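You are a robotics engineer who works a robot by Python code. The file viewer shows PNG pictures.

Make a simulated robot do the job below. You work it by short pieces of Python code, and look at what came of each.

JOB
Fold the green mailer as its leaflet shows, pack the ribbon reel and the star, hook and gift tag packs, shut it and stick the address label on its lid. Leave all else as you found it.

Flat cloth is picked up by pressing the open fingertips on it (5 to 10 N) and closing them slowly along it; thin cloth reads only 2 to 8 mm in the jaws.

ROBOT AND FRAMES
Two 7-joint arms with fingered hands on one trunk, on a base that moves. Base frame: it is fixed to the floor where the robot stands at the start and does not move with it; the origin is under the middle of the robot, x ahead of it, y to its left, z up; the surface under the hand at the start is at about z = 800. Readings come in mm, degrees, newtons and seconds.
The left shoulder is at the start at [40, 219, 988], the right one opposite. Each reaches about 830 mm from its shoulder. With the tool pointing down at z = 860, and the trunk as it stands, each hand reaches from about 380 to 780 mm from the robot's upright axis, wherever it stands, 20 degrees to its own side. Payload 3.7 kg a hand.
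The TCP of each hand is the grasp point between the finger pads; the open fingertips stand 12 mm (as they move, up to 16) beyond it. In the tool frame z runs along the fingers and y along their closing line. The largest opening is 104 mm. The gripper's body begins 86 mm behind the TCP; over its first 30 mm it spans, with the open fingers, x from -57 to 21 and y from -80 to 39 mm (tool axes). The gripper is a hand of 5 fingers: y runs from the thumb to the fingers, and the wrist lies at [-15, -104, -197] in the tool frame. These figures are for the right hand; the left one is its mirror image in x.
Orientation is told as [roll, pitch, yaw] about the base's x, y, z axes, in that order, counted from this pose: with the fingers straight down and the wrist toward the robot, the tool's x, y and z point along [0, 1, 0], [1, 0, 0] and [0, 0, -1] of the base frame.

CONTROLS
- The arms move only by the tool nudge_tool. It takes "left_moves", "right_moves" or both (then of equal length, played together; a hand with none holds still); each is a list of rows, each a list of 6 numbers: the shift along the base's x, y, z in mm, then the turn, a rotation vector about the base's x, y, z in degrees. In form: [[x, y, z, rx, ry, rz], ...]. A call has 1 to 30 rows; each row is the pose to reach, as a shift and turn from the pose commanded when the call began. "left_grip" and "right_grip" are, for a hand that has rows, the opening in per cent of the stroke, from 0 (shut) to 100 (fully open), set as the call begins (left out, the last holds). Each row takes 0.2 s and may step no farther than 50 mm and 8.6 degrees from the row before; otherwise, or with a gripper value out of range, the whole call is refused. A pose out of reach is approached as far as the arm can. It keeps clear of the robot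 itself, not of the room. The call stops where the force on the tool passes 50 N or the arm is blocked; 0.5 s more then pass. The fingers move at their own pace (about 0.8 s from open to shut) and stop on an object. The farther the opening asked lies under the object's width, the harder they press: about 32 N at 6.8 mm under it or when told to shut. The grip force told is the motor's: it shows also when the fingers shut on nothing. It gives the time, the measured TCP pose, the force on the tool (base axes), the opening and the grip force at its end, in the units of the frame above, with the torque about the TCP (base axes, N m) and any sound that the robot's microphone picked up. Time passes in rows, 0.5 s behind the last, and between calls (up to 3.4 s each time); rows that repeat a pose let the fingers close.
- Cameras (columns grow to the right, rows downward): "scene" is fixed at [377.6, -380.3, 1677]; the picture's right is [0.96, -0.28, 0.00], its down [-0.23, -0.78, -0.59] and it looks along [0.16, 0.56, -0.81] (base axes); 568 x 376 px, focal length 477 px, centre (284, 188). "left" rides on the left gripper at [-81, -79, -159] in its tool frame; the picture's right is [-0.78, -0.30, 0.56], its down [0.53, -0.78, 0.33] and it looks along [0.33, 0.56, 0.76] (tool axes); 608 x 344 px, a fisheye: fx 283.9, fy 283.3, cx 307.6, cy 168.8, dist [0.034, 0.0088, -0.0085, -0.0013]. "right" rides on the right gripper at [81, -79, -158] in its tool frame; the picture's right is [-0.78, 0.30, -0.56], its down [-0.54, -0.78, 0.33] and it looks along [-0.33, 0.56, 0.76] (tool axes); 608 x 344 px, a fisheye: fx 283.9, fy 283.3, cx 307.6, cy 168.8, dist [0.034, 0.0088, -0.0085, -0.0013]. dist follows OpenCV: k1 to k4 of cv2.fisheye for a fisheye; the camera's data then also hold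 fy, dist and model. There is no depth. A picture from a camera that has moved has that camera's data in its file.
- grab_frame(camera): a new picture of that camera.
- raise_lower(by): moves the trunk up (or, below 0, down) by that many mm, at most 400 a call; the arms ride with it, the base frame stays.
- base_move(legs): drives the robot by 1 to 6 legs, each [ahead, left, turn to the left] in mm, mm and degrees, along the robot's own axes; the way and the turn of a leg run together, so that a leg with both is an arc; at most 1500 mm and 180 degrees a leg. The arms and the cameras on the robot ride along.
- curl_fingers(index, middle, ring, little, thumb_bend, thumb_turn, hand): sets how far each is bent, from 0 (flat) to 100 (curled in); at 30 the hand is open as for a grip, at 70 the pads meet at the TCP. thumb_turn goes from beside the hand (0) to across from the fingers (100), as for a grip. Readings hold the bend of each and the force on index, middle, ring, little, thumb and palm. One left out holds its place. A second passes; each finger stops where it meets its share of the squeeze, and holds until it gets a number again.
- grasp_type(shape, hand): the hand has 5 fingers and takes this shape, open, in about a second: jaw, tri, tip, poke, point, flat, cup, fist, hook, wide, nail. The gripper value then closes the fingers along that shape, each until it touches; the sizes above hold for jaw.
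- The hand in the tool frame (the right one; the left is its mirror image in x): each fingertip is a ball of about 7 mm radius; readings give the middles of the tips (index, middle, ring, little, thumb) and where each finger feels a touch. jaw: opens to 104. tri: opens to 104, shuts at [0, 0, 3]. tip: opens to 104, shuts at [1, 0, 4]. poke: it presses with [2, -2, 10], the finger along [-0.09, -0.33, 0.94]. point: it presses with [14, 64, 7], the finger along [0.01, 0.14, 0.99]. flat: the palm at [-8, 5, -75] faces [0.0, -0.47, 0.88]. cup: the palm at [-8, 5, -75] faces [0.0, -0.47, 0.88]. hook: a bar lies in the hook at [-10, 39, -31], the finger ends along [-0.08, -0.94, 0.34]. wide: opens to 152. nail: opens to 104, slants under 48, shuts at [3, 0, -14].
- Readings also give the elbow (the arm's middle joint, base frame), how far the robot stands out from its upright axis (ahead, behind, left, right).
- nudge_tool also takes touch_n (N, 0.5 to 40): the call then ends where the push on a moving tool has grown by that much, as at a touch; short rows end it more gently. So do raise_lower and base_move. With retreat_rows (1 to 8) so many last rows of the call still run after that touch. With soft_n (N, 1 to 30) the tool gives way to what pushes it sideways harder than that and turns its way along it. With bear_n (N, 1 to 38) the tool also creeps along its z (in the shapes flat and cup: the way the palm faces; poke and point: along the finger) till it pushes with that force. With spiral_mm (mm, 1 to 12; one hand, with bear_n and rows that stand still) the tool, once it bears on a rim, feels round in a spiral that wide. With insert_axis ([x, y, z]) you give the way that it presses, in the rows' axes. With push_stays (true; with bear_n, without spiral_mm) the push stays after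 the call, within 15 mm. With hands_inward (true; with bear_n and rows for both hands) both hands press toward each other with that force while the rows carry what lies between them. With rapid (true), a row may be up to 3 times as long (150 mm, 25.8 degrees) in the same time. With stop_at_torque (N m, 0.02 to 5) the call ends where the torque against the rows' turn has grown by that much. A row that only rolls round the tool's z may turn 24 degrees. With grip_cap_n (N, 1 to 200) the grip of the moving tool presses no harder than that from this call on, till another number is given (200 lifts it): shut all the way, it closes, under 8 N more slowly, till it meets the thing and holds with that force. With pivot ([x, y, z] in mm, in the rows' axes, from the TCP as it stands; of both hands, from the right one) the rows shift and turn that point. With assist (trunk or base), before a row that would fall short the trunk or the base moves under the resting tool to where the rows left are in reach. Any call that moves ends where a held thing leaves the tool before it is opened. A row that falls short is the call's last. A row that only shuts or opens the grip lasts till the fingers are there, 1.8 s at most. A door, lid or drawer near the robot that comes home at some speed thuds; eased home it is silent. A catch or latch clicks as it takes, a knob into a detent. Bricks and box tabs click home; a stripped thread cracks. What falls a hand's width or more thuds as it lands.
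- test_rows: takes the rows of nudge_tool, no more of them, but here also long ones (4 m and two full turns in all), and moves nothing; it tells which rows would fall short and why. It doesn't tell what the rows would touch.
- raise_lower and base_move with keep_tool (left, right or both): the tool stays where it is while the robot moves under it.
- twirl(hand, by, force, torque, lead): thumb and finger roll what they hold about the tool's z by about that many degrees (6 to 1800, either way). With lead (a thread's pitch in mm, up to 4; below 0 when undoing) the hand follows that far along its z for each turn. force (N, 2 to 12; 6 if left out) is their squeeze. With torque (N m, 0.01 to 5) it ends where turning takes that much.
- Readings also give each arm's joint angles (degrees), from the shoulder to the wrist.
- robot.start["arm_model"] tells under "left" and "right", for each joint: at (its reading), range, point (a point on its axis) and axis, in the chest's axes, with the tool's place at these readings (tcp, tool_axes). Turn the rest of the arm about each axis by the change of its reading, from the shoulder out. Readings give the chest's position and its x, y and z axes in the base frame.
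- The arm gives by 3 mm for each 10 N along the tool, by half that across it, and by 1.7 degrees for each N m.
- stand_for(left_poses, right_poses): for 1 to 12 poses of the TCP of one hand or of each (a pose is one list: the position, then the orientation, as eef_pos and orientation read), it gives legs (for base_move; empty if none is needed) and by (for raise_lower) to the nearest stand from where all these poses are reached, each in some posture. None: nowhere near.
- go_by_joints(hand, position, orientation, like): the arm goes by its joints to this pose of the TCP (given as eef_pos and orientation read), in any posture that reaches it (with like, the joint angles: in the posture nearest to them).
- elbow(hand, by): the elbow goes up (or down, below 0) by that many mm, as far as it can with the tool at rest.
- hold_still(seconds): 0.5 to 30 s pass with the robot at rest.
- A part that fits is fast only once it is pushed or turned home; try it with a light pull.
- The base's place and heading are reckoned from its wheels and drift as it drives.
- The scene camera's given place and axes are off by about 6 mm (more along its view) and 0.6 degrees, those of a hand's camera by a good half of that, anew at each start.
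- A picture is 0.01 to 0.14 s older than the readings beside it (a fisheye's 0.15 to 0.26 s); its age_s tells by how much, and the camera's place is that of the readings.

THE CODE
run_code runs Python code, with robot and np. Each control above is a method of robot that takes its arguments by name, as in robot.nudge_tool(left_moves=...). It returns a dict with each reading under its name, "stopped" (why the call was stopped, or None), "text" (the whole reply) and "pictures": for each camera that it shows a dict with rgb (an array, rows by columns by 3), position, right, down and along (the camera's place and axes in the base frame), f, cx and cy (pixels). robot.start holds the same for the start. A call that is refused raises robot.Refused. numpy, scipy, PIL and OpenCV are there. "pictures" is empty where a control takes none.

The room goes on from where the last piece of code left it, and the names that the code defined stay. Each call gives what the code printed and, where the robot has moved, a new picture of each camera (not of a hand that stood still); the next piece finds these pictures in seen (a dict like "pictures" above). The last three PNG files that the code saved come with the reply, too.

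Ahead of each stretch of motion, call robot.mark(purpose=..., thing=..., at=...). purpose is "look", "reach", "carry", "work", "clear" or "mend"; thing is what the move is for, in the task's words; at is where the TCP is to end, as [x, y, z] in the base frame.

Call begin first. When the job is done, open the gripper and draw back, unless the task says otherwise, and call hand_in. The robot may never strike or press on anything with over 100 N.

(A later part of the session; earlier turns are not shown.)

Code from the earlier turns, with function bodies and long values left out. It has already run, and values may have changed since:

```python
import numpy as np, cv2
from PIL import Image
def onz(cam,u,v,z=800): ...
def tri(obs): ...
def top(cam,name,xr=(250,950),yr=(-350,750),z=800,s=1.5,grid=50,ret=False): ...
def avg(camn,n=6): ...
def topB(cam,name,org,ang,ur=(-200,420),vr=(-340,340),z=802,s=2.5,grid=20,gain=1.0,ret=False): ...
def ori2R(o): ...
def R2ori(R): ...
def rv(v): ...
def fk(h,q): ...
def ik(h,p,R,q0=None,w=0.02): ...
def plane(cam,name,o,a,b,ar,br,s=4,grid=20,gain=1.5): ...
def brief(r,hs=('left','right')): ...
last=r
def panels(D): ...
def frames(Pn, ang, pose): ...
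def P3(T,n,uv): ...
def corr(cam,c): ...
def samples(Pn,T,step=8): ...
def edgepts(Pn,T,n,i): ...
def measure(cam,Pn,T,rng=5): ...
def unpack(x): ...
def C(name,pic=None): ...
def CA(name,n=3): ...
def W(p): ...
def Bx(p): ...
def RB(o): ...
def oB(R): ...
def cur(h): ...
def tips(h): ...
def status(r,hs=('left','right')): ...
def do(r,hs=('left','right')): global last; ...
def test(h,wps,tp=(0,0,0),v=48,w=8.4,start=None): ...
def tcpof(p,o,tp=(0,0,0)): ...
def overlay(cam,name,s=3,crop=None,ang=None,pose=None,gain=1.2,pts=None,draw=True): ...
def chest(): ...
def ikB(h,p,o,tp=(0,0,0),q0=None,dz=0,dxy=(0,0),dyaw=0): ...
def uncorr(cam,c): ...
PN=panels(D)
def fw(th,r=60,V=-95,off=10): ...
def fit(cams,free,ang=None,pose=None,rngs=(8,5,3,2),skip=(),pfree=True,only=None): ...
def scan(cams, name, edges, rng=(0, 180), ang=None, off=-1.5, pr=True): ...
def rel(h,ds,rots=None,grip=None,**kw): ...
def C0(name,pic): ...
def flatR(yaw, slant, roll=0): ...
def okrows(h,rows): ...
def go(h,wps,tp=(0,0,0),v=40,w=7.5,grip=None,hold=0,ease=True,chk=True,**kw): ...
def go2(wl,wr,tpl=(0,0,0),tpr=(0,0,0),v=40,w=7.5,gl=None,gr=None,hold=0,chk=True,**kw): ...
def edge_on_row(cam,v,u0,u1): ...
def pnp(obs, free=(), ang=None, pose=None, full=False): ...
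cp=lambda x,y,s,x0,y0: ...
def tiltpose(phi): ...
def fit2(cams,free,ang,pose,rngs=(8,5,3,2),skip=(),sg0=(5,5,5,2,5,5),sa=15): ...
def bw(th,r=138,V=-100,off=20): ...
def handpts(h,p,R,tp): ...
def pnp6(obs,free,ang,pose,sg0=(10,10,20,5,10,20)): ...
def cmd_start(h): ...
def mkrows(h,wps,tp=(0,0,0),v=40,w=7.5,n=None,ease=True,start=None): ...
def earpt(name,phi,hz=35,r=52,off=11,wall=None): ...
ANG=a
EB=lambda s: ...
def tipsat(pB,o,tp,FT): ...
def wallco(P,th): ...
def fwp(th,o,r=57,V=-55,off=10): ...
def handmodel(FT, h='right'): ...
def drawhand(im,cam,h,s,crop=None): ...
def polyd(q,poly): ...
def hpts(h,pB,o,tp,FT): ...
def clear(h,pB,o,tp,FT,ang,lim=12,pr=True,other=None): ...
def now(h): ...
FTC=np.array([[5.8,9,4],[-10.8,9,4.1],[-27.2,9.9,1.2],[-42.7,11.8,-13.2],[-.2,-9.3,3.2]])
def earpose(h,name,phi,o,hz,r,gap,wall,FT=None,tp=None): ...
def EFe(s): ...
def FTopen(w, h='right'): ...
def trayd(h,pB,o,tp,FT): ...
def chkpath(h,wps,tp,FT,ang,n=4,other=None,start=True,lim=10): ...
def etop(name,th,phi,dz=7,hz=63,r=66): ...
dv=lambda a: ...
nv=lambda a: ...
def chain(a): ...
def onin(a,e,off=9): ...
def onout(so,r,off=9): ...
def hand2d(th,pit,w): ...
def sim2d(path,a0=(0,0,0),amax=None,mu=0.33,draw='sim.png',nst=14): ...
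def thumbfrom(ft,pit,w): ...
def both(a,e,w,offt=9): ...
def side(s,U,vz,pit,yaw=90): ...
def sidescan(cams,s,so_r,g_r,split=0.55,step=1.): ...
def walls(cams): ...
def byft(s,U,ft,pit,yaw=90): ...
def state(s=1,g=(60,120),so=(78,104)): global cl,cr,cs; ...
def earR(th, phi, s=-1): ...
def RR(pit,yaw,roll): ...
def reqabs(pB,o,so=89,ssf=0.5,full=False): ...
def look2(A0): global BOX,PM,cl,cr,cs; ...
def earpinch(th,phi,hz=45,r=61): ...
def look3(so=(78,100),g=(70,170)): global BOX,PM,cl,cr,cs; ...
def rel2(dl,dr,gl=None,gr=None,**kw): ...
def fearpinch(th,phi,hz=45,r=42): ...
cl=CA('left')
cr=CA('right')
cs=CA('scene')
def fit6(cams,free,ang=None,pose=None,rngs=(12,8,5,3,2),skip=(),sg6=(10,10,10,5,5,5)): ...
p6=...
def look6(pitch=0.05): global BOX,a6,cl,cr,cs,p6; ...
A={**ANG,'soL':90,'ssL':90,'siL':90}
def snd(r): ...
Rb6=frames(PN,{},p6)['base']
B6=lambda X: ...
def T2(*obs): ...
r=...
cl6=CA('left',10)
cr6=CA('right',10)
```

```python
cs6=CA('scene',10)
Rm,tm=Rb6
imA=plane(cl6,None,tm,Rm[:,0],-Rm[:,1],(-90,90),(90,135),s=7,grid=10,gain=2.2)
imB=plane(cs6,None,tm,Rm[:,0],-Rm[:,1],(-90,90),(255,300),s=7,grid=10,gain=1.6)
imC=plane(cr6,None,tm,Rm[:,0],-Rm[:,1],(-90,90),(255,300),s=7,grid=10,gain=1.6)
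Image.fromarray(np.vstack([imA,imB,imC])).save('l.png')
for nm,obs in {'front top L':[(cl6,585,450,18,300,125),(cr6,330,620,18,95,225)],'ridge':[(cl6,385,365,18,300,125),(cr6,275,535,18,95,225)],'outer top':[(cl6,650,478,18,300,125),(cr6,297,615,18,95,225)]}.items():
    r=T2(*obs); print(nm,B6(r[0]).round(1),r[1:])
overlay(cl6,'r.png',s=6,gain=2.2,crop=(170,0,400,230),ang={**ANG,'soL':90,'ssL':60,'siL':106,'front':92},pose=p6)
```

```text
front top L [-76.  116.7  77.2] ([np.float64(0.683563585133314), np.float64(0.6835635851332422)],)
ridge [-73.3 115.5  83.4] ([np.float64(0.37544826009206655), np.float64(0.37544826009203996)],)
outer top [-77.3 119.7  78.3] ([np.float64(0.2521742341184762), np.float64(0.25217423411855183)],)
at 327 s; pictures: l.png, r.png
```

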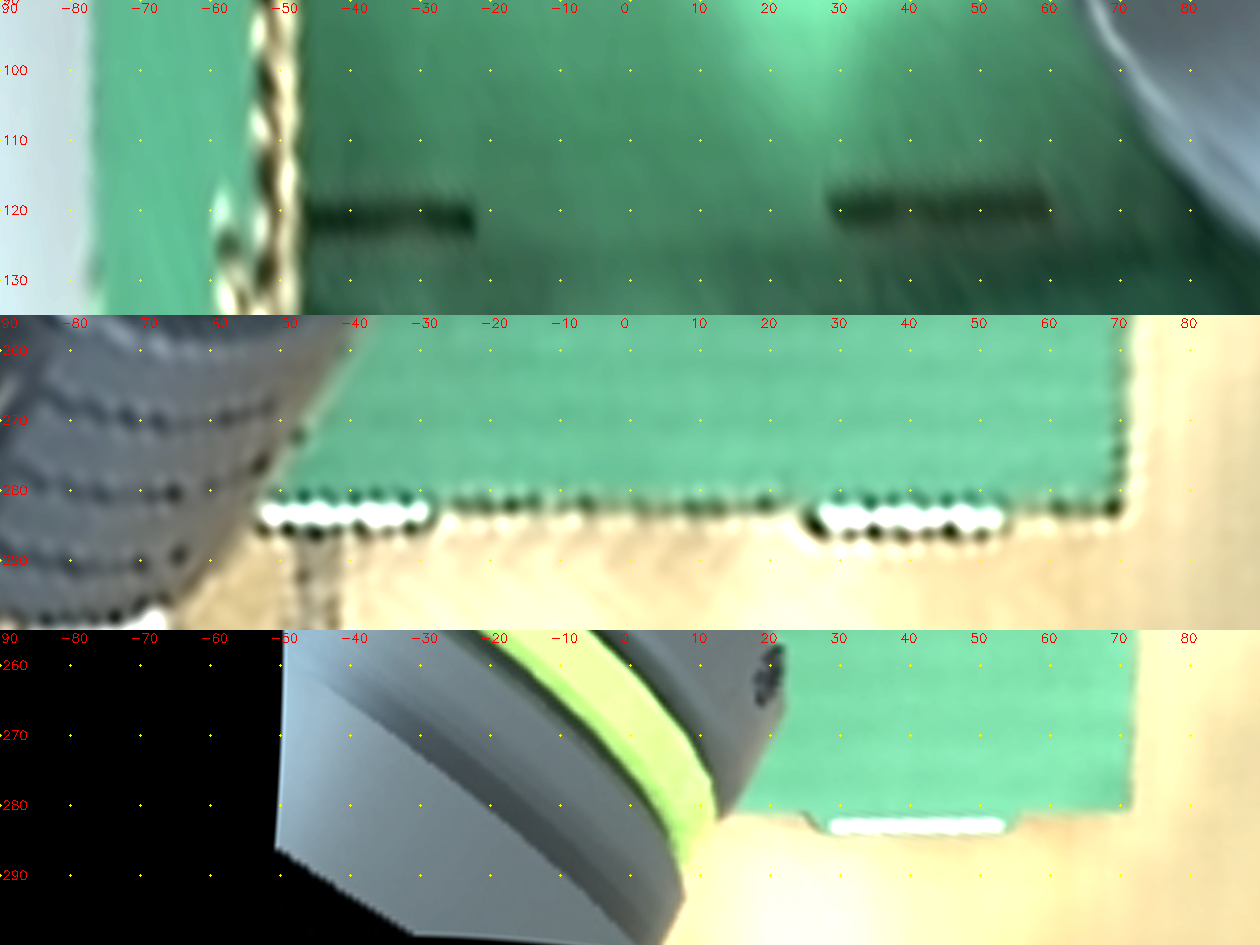

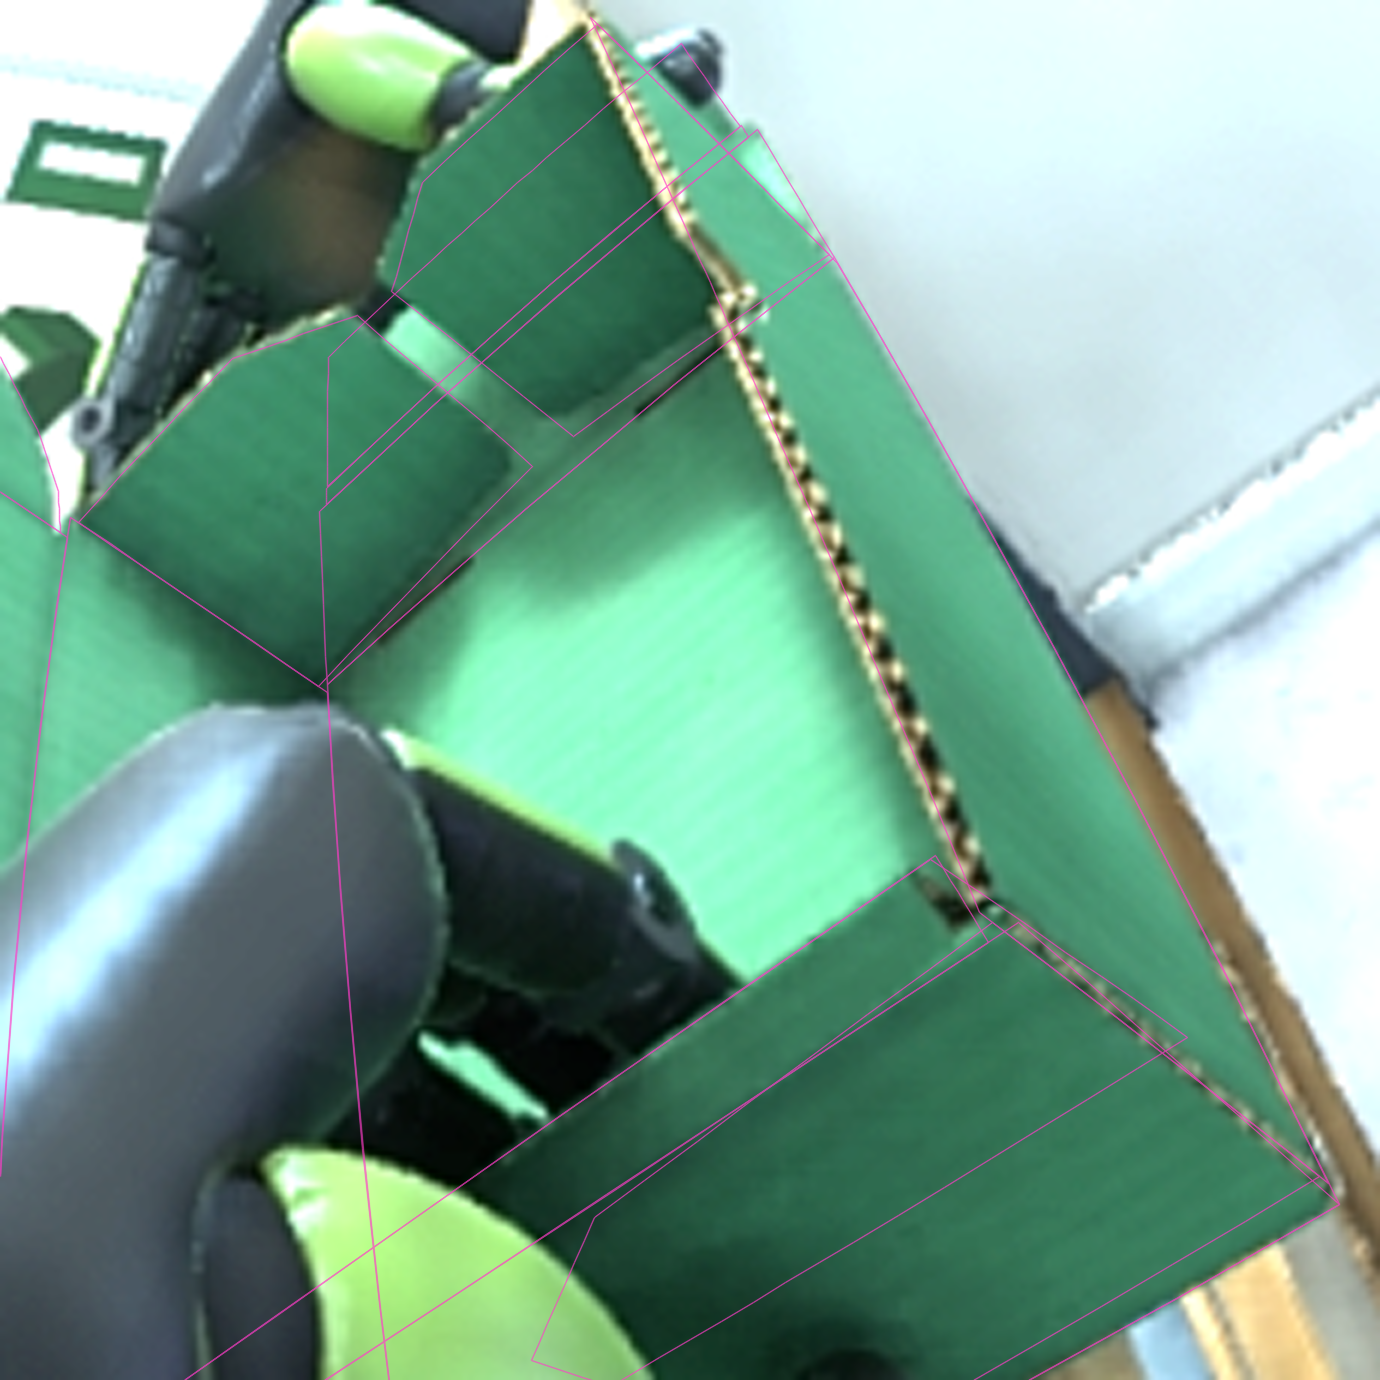

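```python
from scipy.optimize import differential_evolution
ANG.update(front=90,back=90,soL=90,ssL=70,siL=110,ebR=80,efR=80)
FTLn=np.array([[-6,16,4],[11,16,4],[27.5,17,1],[43,18,-12],[0,-9,2.]])
def Lpose(pit,rol,yaw=-90): 
    R=rv([0,-rol,0])@ori2R([0,pit,yaw]); return (np.array([-24,130,28.]),R)
def mind(A,B):
    d=np.linalg.norm(A[0][:,None]-B[0],axis=2)-A[1][:,None]-B[1]; i,j=np.unravel_index(np.argmin(d),d.shape); return d[i,j],A[2][i],B[2][j]
def ev(x,pr=False):
    pit,rol,U,r2,p2,y2=x
    pL,RL=Lpose(pit,rol); HL=hpts('left',pL,RL,FTLn[4],FTLn)
    RR_=ori2R([r2,p2,y2]); HR=hpts('right',[U,115,87.5],RR_,FTC[0],FTC)
    d=mind(HL,HR)
    lid=(74-(HR[0][:,0]+HR[1])).min()
    m=(np.array(HL[2])!='cam')&(HL[0][:,1]-HL[1]<119)&(HL[0][:,2]-HL[1]<77); fw_=(HL[0][m,0]-HL[1][m]+74).min()
    nm=np.array(HR[2]); k=(nm!='I3')&(nm!='M3'); q=HR[0][k]; dw=(np.hypot(np.maximum(0,np.maximum(110-q[:,1],q[:,1]-123)),np.maximum(0,q[:,2]-80))-HR[1][k]).min()
    if pr: print(d,'lid',lid,'front',fw_,'wall',dw)
    return -min(d[0],lid+6,fw_+12,dw+12)
s=differential_evolution(ev,[(-35,0),(0,40),(10,65),(-35,45),(-55,0),(0,110)],maxiter=25,popsize=10,seed=1,tol=1e-3)
print(s.x.round(),s.fun); ev(s.x,True)
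```

```text
[-35.  25.  35. -28. -32.  60.] -16.978711598628934
(np.float64(17.55220514807325), 'L1', 'I1') lid 10.978711603324356 front 6.398330994721761 wall 4.978711598628935
at 327 s; pictures: none, as the robot has not moved
```

```python
s=differential_evolution(ev,[(-12,-8),(20,35),(10,65),(-35,45),(-55,0),(0,110)],maxiter=25,popsize=10,seed=1,tol=1e-3)
print(s.x.round(),s.fun); ev(s.x,True)
print(last['left_fingertips'])
xs=s.x
pL,RL=Lpose(xs[0],xs[1]); print(R2ori(RL))
print(ikB('left',pL,RL,FTLn[4])); print(ikB('right',[xs[2],115,87.5],xs[3:6],FTC[0]))
print(tipsat([xs[2],115,87.5],xs[3:6],FTC[0],FTC).round(1)); print(tipsat(pL,RL,FTLn[4],FTLn).round(1))
rl=mkrows('left',[(pL,RL)],tp=FTLn[4],n=12,ease=False)
rr=mkrows('right',[([0,-120,110],[45,0,10]),([10,-20,125],[5,-15,40]),([xs[2],100,105],xs[3:6]),([xs[2],115,87.5],xs[3:6])],tp=FTC[0],n=12,ease=False)
print(robot.test_rows(left_moves=rl.round(2).tolist(),right_moves=rr.round(2).tolist())['text'])
```

```text
[-11.  28.  22. -22.  -2.  80.] -13.265446658404997
(np.float64(13.265446658404997), 'palmL', 'I1') lid 7.265561570890384 front 1.265459107536799 wall 9.599230898366361
[[-4.7, 17.6, 2.7], [9.5, 20.0, 1.8], [27.5, 19.0, -0.1], [42.1, 21.1, -11.5], [-0.1, -12.2, 0.6]]
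[ 28.7  -9.4 -95.1]
q [ 39  47 -66 108  70 -33 -56] err 0.0 elbow [-272.  492.  228.] wrist [-95. 261. 192.]
q [ 55  19 -68  98  47 -59 -18] err 0.0 elbow [-181. -255.  227.] wrist [-55.   5. 277.]
[[ 21.6 115.   87.5]
 [ 36.8 112.1  93.7]
 [ 50.7 110.3 102.6]
 [ 59.7 109.9 121.8]
 [ 23.7  96.   89.8]]
[[-30.5 105.1  27.5]
 [-15.6 105.1  35.5]
 [ -2.5 104.6  46.1]
 [  5.  106.   64.9]
 [-24.  130.   28. ]]
every row is in reach
left fingertips at the last pose, as now bent (base frame): [[282.0, 411.0, 834.0], [294.0, 415.0, 842.0], [308.0, 422.0, 852.0], [314.0, 425.0, 869.0], [276.0, 441.0, 834.0]]
right fingertips at the last pose, as now bent (base frame): [[301.0, 513.0, 910.0], [317.0, 516.0, 915.0], [330.0, 519.0, 925.0], [340.0, 515.0, 951.0], [344.0, 351.0, 908.0]]
at 327 s; pictures: scene
```

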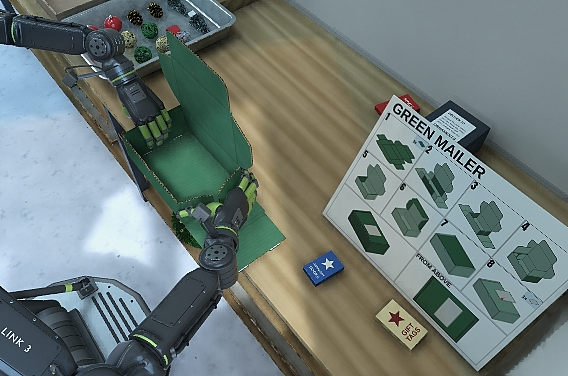

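```python
tpL=np.array(last['left_fingertips'][4]); th=tips('left')[4]
pL,RL=Lpose(-9,25); robot.mark(purpose='work',thing='left inner wall of the green mailer: pinch it shut',at=tcpof(th,RL,tpL))
go('left',[(th+[0,0,0.5],RL)],tp=tpL,w=6)
print(tips('left').round(1))
r=rel('left',[(0,0,0),(0,0,0),(0,0.3,-1),(0,0.6,-2.5),(0,1,-4.5),(0,1.3,-7),(0,1.6,-9.5),(0,2,-12),(0,2,-14),(0,2,-16),(0,2,-16)],grip=0,grip_cap_n=200); snd(r); status(last,('right',))
look6()
def zoomL():
    A={**ANG,'soL':90,'ssL':90,'siL':90}
    overlay(cr,'r.png',s=8,gain=2.8,crop=(100,140,240,300),ang=A,pose=p6)
    overlay(cl,'l.png',s=3,gain=2.4,crop=(200,40,560,300),ang=A,pose=p6)
    overlay(cs,'s.png',s=11,gain=2.6,crop=(110,95,200,175),ang=A,pose=p6)
zoomL()
```

```text
t 329.2 stopped: None | chest z 1202.0 base [-106.8, 198.4, 21.8]
  left tcpB [-24.5 117.2  32.5] oB [ 25.4  -8.2 -93.6] FB [0.1 0.5 1.1] w 24.3 ff [1.3, 0.0, 0.1, 0.0, 0.4, 0.0] q [ 42  46 -67 108  69 -37 -51] elb [-262.  487.  233.]
  >> left_touch [[-6.2, 15.5, 4.9], None, None, None, [0.2, -11.2, 3.8]]
  >> right_touch [None, None, None, None, [3.1, -81.3, -10.1]]
  >> left joints allow a turn about the tool's z of [230.0, -100.0]
[[-29.7  95.7  28.7]
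 [-14.8  95.6  36.2]
 [ -1.1  99.6  46.9]
 [  6.6 102.1  63.3]
 [-21.5 134.4  26.8]]
t 331.8 stopped: None | chest z 1202.1 base [-106.8, 198.4, 21.8]
  left tcpB [-24.7 120.3  26.6] oB [ 26.2  -8.2 -93.9] FB [-2.   8.7 21.7] w 14.5 ff [13.6, 6.2, 3.3, 2.8, 34.1, 0.1] q [ 42  46 -68 106  70 -35 -53] elb [-264.  488.  229.]
  >> left_touch [[-7.2, 7.0, 2.4], [11.3, 8.6, 0.6], [28.4, 7.9, -1.3], [43.1, 9.8, -13.2], [0.1, -2.3, 0.1]]
  >> right_touch [[6.7, 76.6, -17.8], None, None, None, [2.4, -79.4, -11.2]]
  >> left joints allow a turn about the tool's z of [220.0, -100.0]
SOUND: [] []
t 331.8 stopped: None | chest z 1202.1 base [-106.8, 198.4, 21.8]
  right tcpB [   2.2 -105.9   49.4] oB [68.1 -0.1  2.1] FB [-0.7 -6.   0.5] w 151.9 ff [1.2, 0.1, 0.1, 0.0, 5.6, 0.1] q [ 16  48 -38  88 129 -30 -12] elb [-358. -391.  194.]
  >> left_touch [[-7.2, 7.0, 2.4], [11.3, 8.6, 0.6], [28.4, 7.9, -1.3], [43.1, 9.8, -13.2], [0.1, -2.3, 0.1]]
  >> right_touch [[6.7, 76.6, -17.8], None, None, None, [2.4, -79.4, -11.2]]
  >> left joints allow a turn about the tool's z of [220.0, -100.0]
n [18, 63, 102] med 0.22 [349.6 328.3 802.1  22.8  -0.   -0.2] {'back': 91.2}
front [(91.5, 0.218), (89.0, 0.085), (89.5, 0.171)]
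[[  85.8 -113.8   61.1]
 [  86.9 -117.8   43.5]
 [  85.7 -127.6   31.6]
 [  82.1 -153.8   20.6]
 [ -81.2 -121.7   55.3]]
[[-29.6 110.1  23.5]
 [-14.  108.9  30.9]
 [  0.6 109.   41. ]
 [  9.6 109.5  57.8]
 [-23.2 127.9  25.6]]
at 332 s; pictures: scene, left, r.png, l.png, s.png
```

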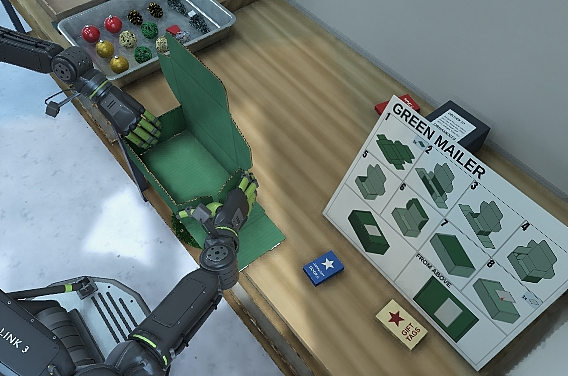

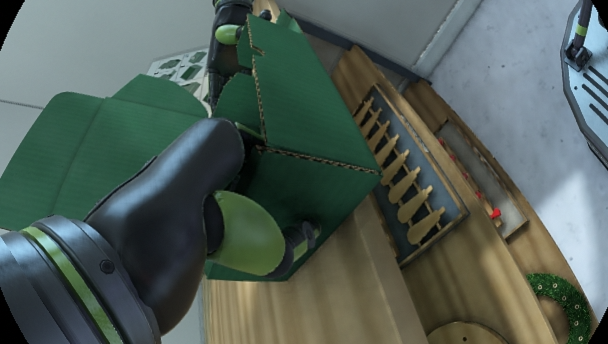

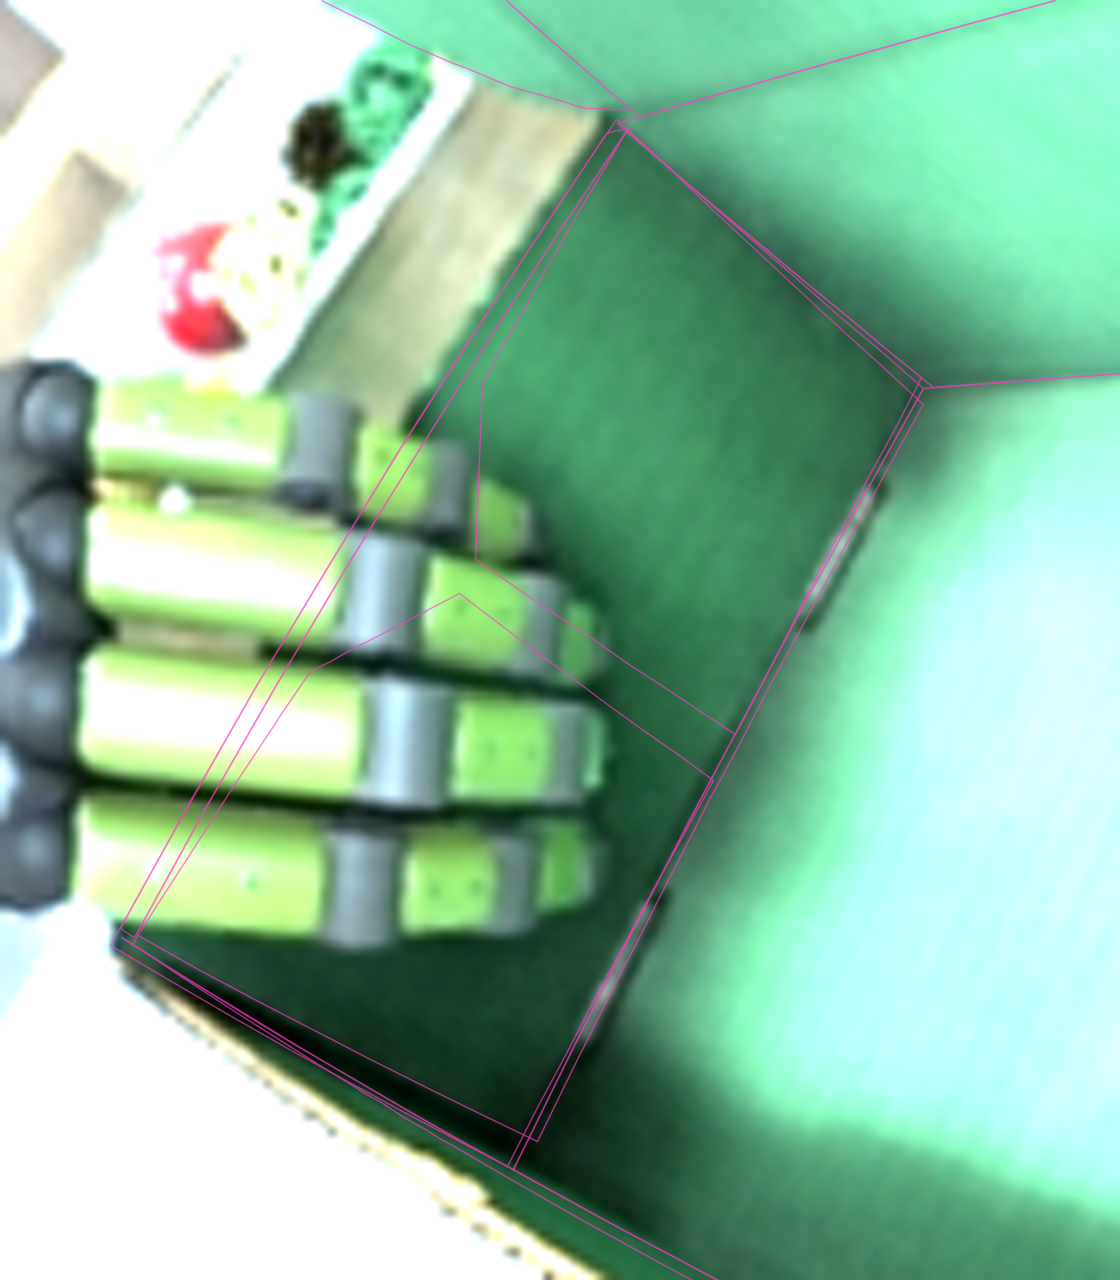

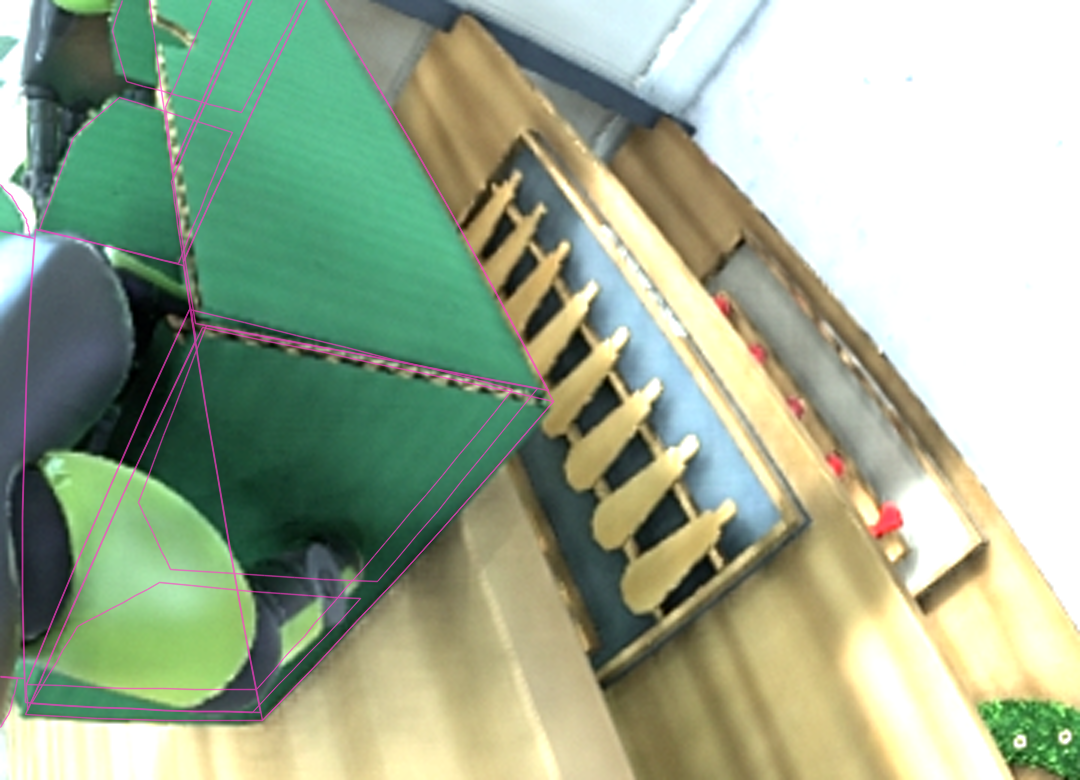

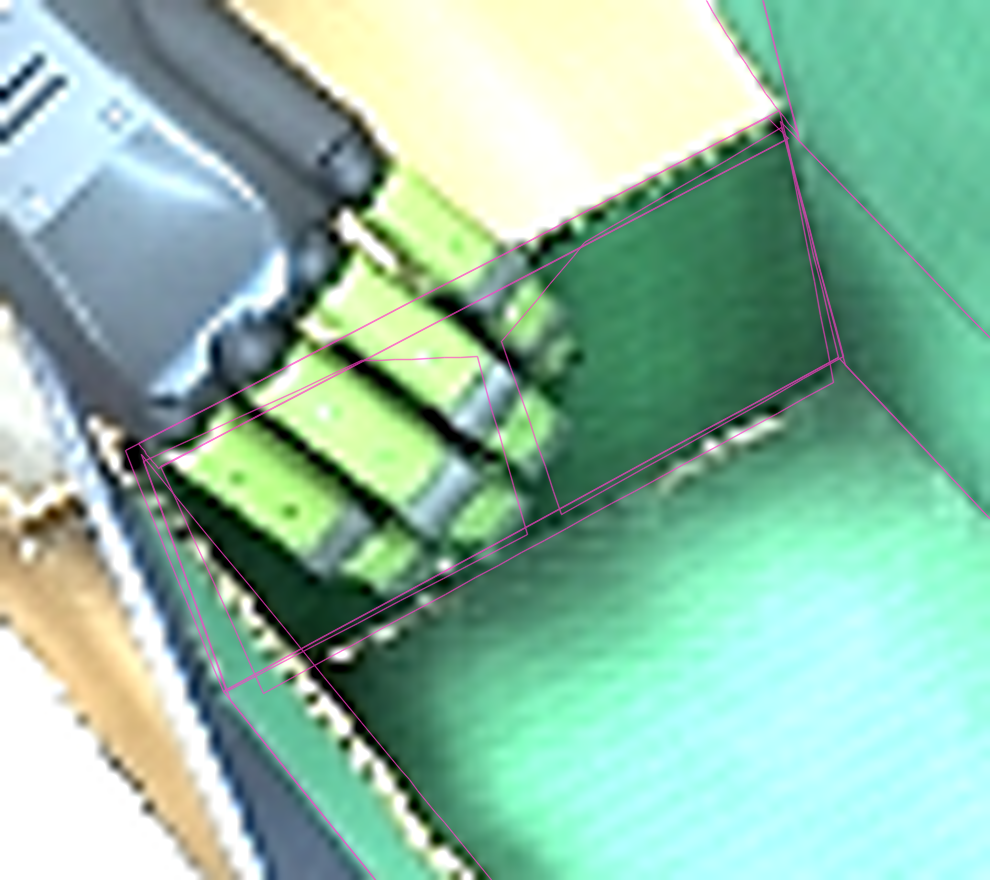

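```python
cl6=CA('left',10); Rb6=frames(PN,{},p6)['base']; Rm,tm=Rb6
im=plane(cl6,None,tm+Rm[:,0]*-74.5,Rm[:,1],-Rm[:,2],(100,135),(-95,-60),s=28,grid=5,gain=2.8)
Image.fromarray(im).save('l.png')
overlay(cl6,'r.png',s=20,gain=2.8,crop=(240,125,295,170),draw=False); print(B6(cl6['position']))
```

```text
[-160.7  223.4  120. ]
at 332 s; pictures: l.png, r.png
```

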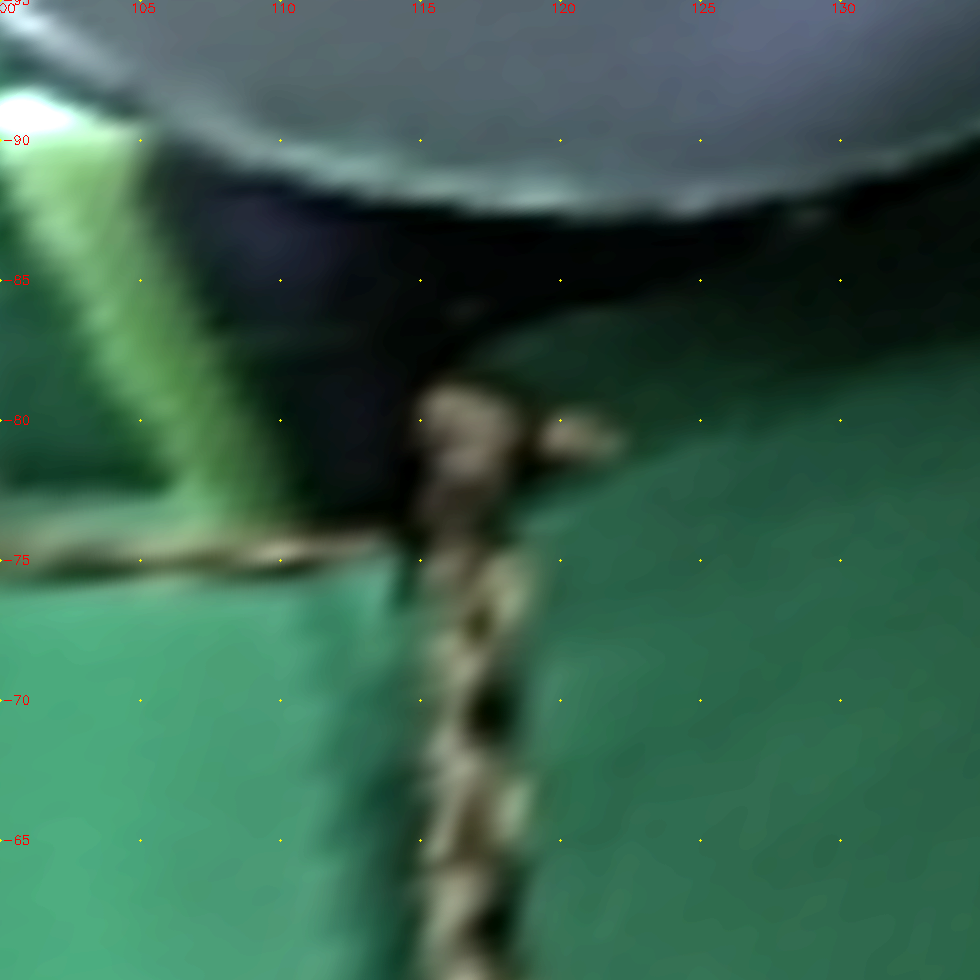

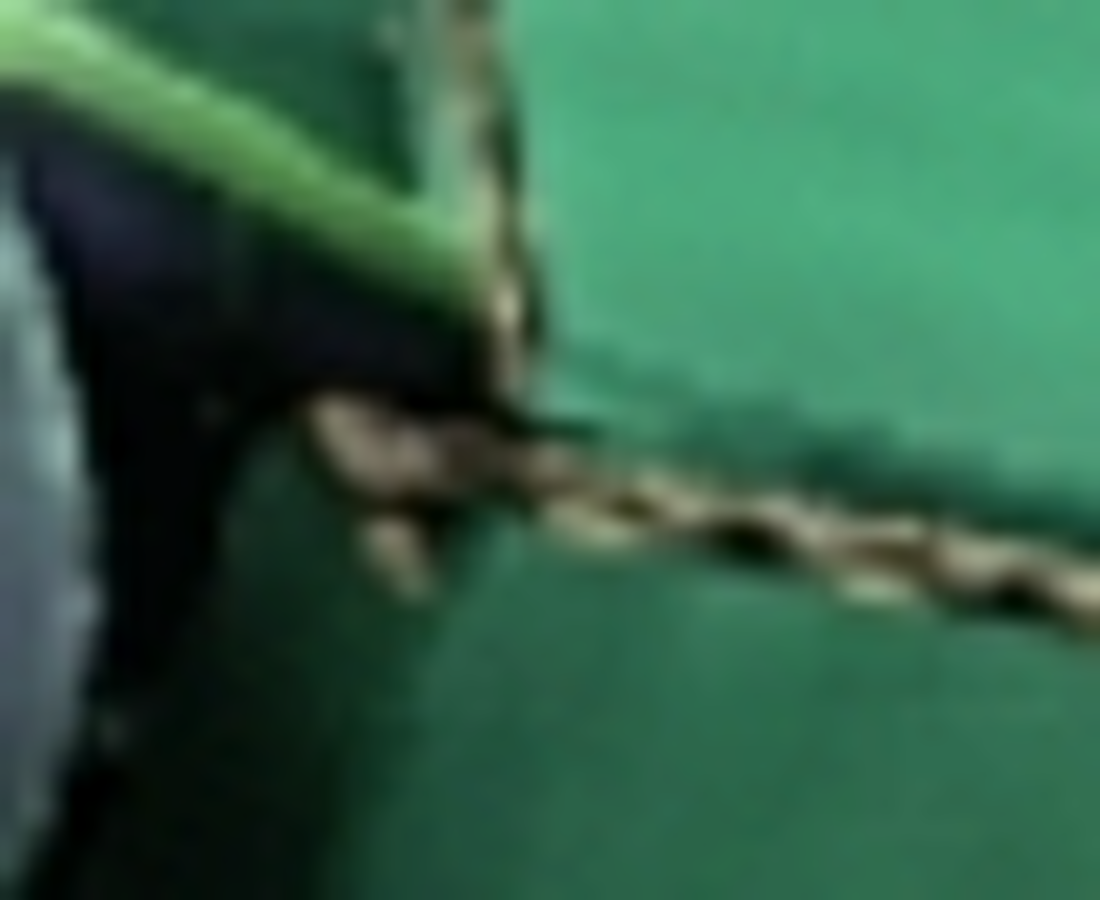

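```python
robot.mark(purpose='clear',thing='front and back wall of the green mailer',at=tcpof([-8,-150,75],[58,0,8]))
r=go('right',[([2,-118,50],[68,0,2]),([-2,-138,57],[66,0,3]),([-10,-152,76],[58,0,8])],v=18,w=7); snd(r); status(last,('left',))
look6()
```

```text
t 333.9 stopped: None | chest z 1201.9 base [-106.8, 198.4, 21.8]
  right tcpB [  -8.8 -154.9   73.5] oB [58.4 -0.1  7.3] FB [-0.1 -0.1 -0.9] w 151.5 ff [0.0, 0.1, 0.0, 0.1, 0.0, 0.0] q [ 21  58 -40  92 124 -35  -7] elb [-360. -425.  238.]
  >> left_touch [[-7.2, 8.6, 2.0], [10.9, 8.5, 1.0], [27.9, 8.1, -0.8], [42.9, 9.5, -12.9], [0.8, -1.0, -0.1]]
  >> right joints allow a turn about the tool's z of [170.0, -90.0]
SOUND: [] []
t 333.9 stopped: None | chest z 1201.9 base [-106.8, 198.4, 21.8]
  left tcpB [-23.7 121.3  26.6] oB [ 26.2  -8.3 -94.1] FB [-2.1  6.  20.4] w 14.4 ff [14.4, 6.2, 3.7, 2.9, 33.5, 0.0] q [ 42  46 -68 106  70 -35 -53] elb [-262.  488.  230.]
  >> left_touch [[-7.2, 8.6, 2.0], [10.9, 8.5, 1.0], [27.9, 8.1, -0.8], [42.9, 9.5, -12.9], [0.8, -1.0, -0.1]]
  >> right joints allow a turn about the tool's z of [170.0, -90.0]
n [18, 65, 99] med 0.16 [350.6 328.1 801.1  22.7   0.    0.2] {'back': 91.3}
front [(91.0, 0.172), (89.0, 0.061), (89.5, 0.184)]
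[[  73.6 -153.3   86.3]
 [  76.  -159.9   70.3]
 [  75.9 -171.6   60.2]
 [  75.  -199.5   53.8]
 [ -90.1 -177.5   81. ]]
[[-30.4 110.3  23. ]
 [-15.  109.2  30.9]
 [ -0.4 109.3  41. ]
 [  8.6 110.   57.8]
 [-23.2 127.4  26.3]]
at 334 s; pictures: scene, right, r.png, l.png, s.png
```

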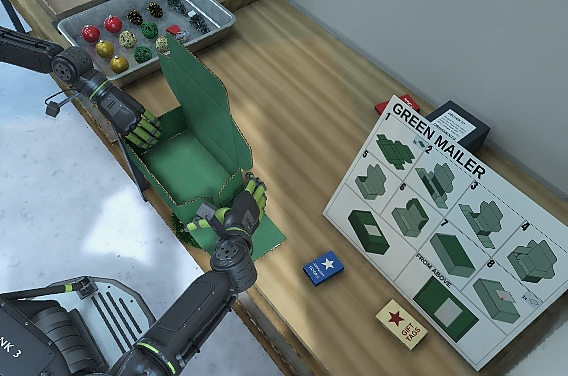

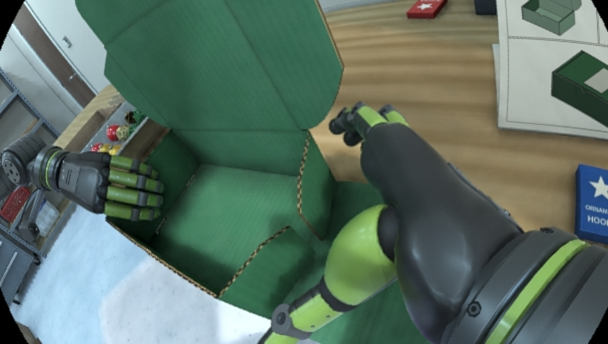

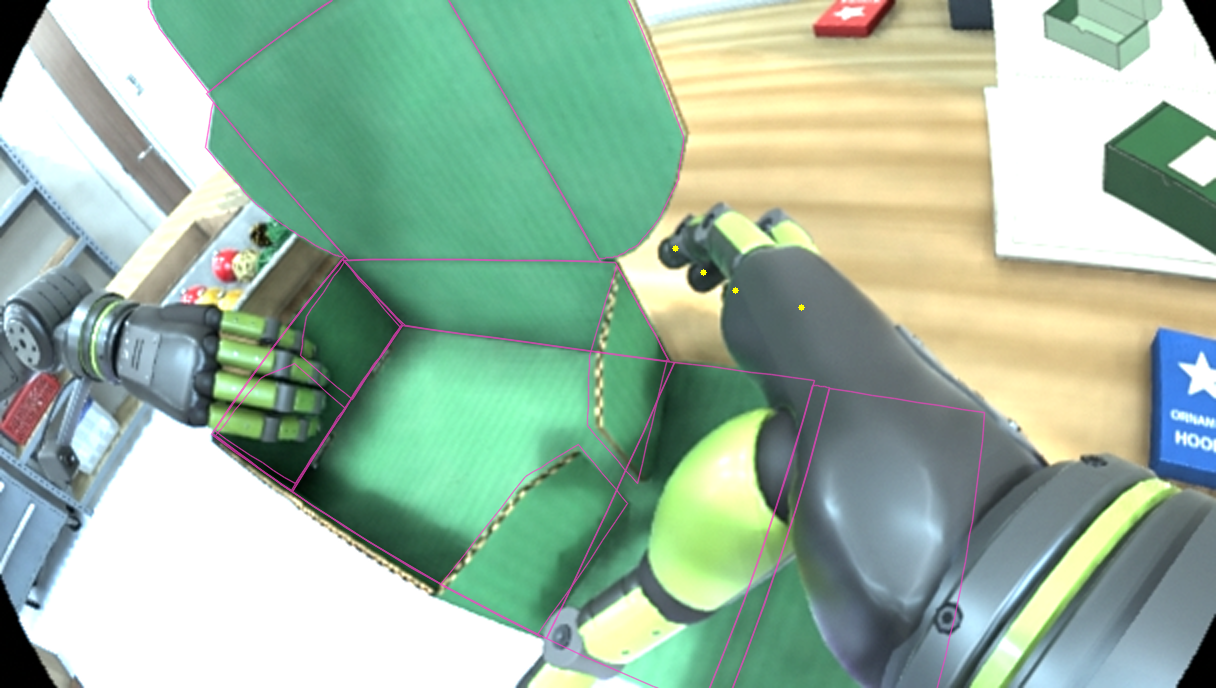

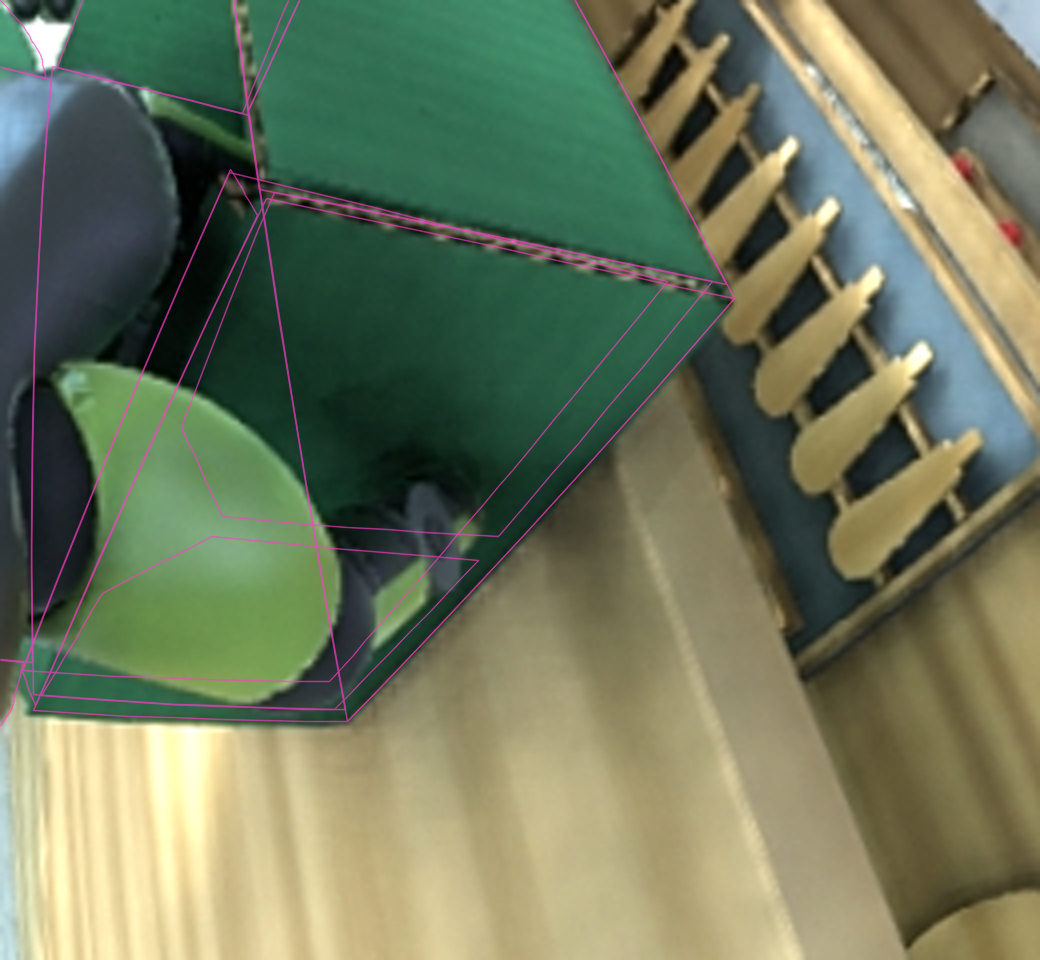

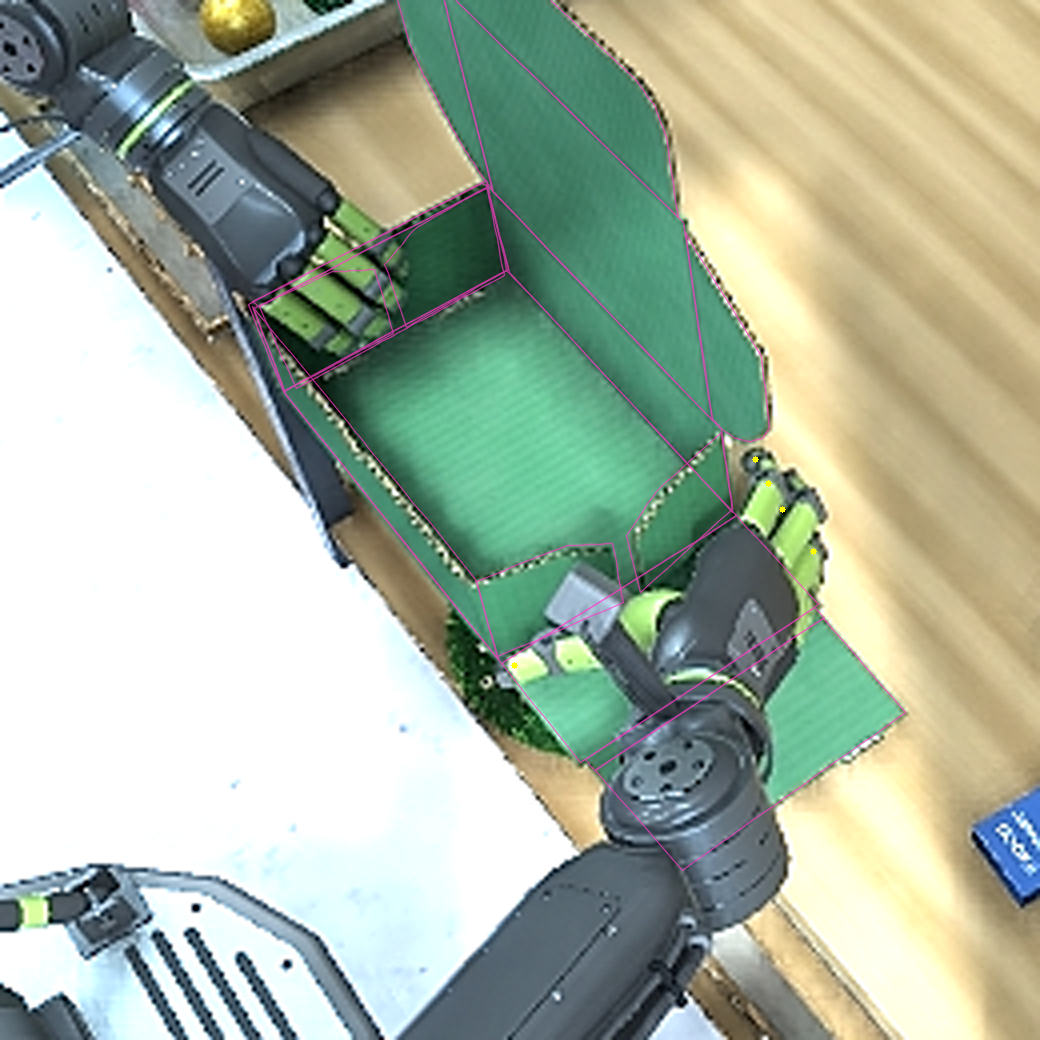

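```python
ANG.update(front=90,back=91.3)
oR=[-22,-2,80]
wp=[([-10,-138,112],[45,0,20]),([-2,-50,122],[15,-3,48]),([18,70,112],[-15,-2,74]),([24,114.5,99],oR)]
chkpath('right',wp,FTC[0],FTC,{},other=now('left'),lim=15)
robot.mark(purpose='reach',thing='top strip of the left side wall',at=tcpof(*wp[-1],FTC[0]))
go('right',wp,tp=FTC[0],grip=3,grip_cap_n=200,v=42,w=8)
look6()
```

```text
[ -10 -138  112] [45  0 20] {}
[ -2 -50 122] [15 -3 48] {'wR': (0, 'palmL', 'in', [253, -159]), 'lid': (2, 'palmL', 'in', [278, -88])}
[ 18  70 112] [-15  -2  74] {'lid': (1, 'palmL', 'in', [284, -45]), 'tuck': (11, 'palmL', 'in', [288, -3]), 'hand': (26, 'I1', 'palmL')}
[ 24 114  99] [-22  -2  80] {'lid': (6, 'L3', 'in', [213, 97]), 'hand': (16, 'I3', 'L1'), 'wL': (6, 'L3', 'in', [211, 109]), 'ssL': (10, 'I3', 'out', [24, 211]), 'siL': (12, 'I3', 'in', [24, 187])}
t 337.4 stopped: None | chest z 1199.4 base [-106.8, 198.4, 21.8]
  right tcpB [ 28.8 106.7 105.6] oB [-22.6  -2.1  80. ] FB [ 0.3 -0.1  0.5] w 4.8 ff [0.1, 0.0, 0.0, 0.0, 0.0, 0.0] q [ 62  21 -74  98  50 -56 -14] elb [-168. -260.  261.]
  >> left_touch [[-7.1, 8.3, 2.1], [11.5, 8.1, 0.4], [28.3, 8.1, -0.8], [43.2, 10.4, -12.8], [1.1, -0.7, 0.2]]
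  >> right joints allow a turn about the tool's z of [110.0, -170.0]
n [17, 6, 126] med 0.2 [351.5 325.1 803.8  22.7   0.   -0.3] {'back': 91.3}
front [(89.0, 0.121), (91.5, 0.115), (93.5, 0.008)]
[[ 27.4 119.7  99.5]
 [ 42.9 116.8 106.8]
 [ 55.8 114.9 116.8]
 [ 65.1 114.5 133.4]
 [ 29.1  99.7 102.6]]
[[-29.8 113.2  22.9]
 [-14.7 111.5  31.3]
 [  0.2 112.2  40.8]
 [  9.2 112.8  57.6]
 [-22.5 130.3  26. ]]
at 337 s; pictures: scene, right, r.png, l.png, s.png
```

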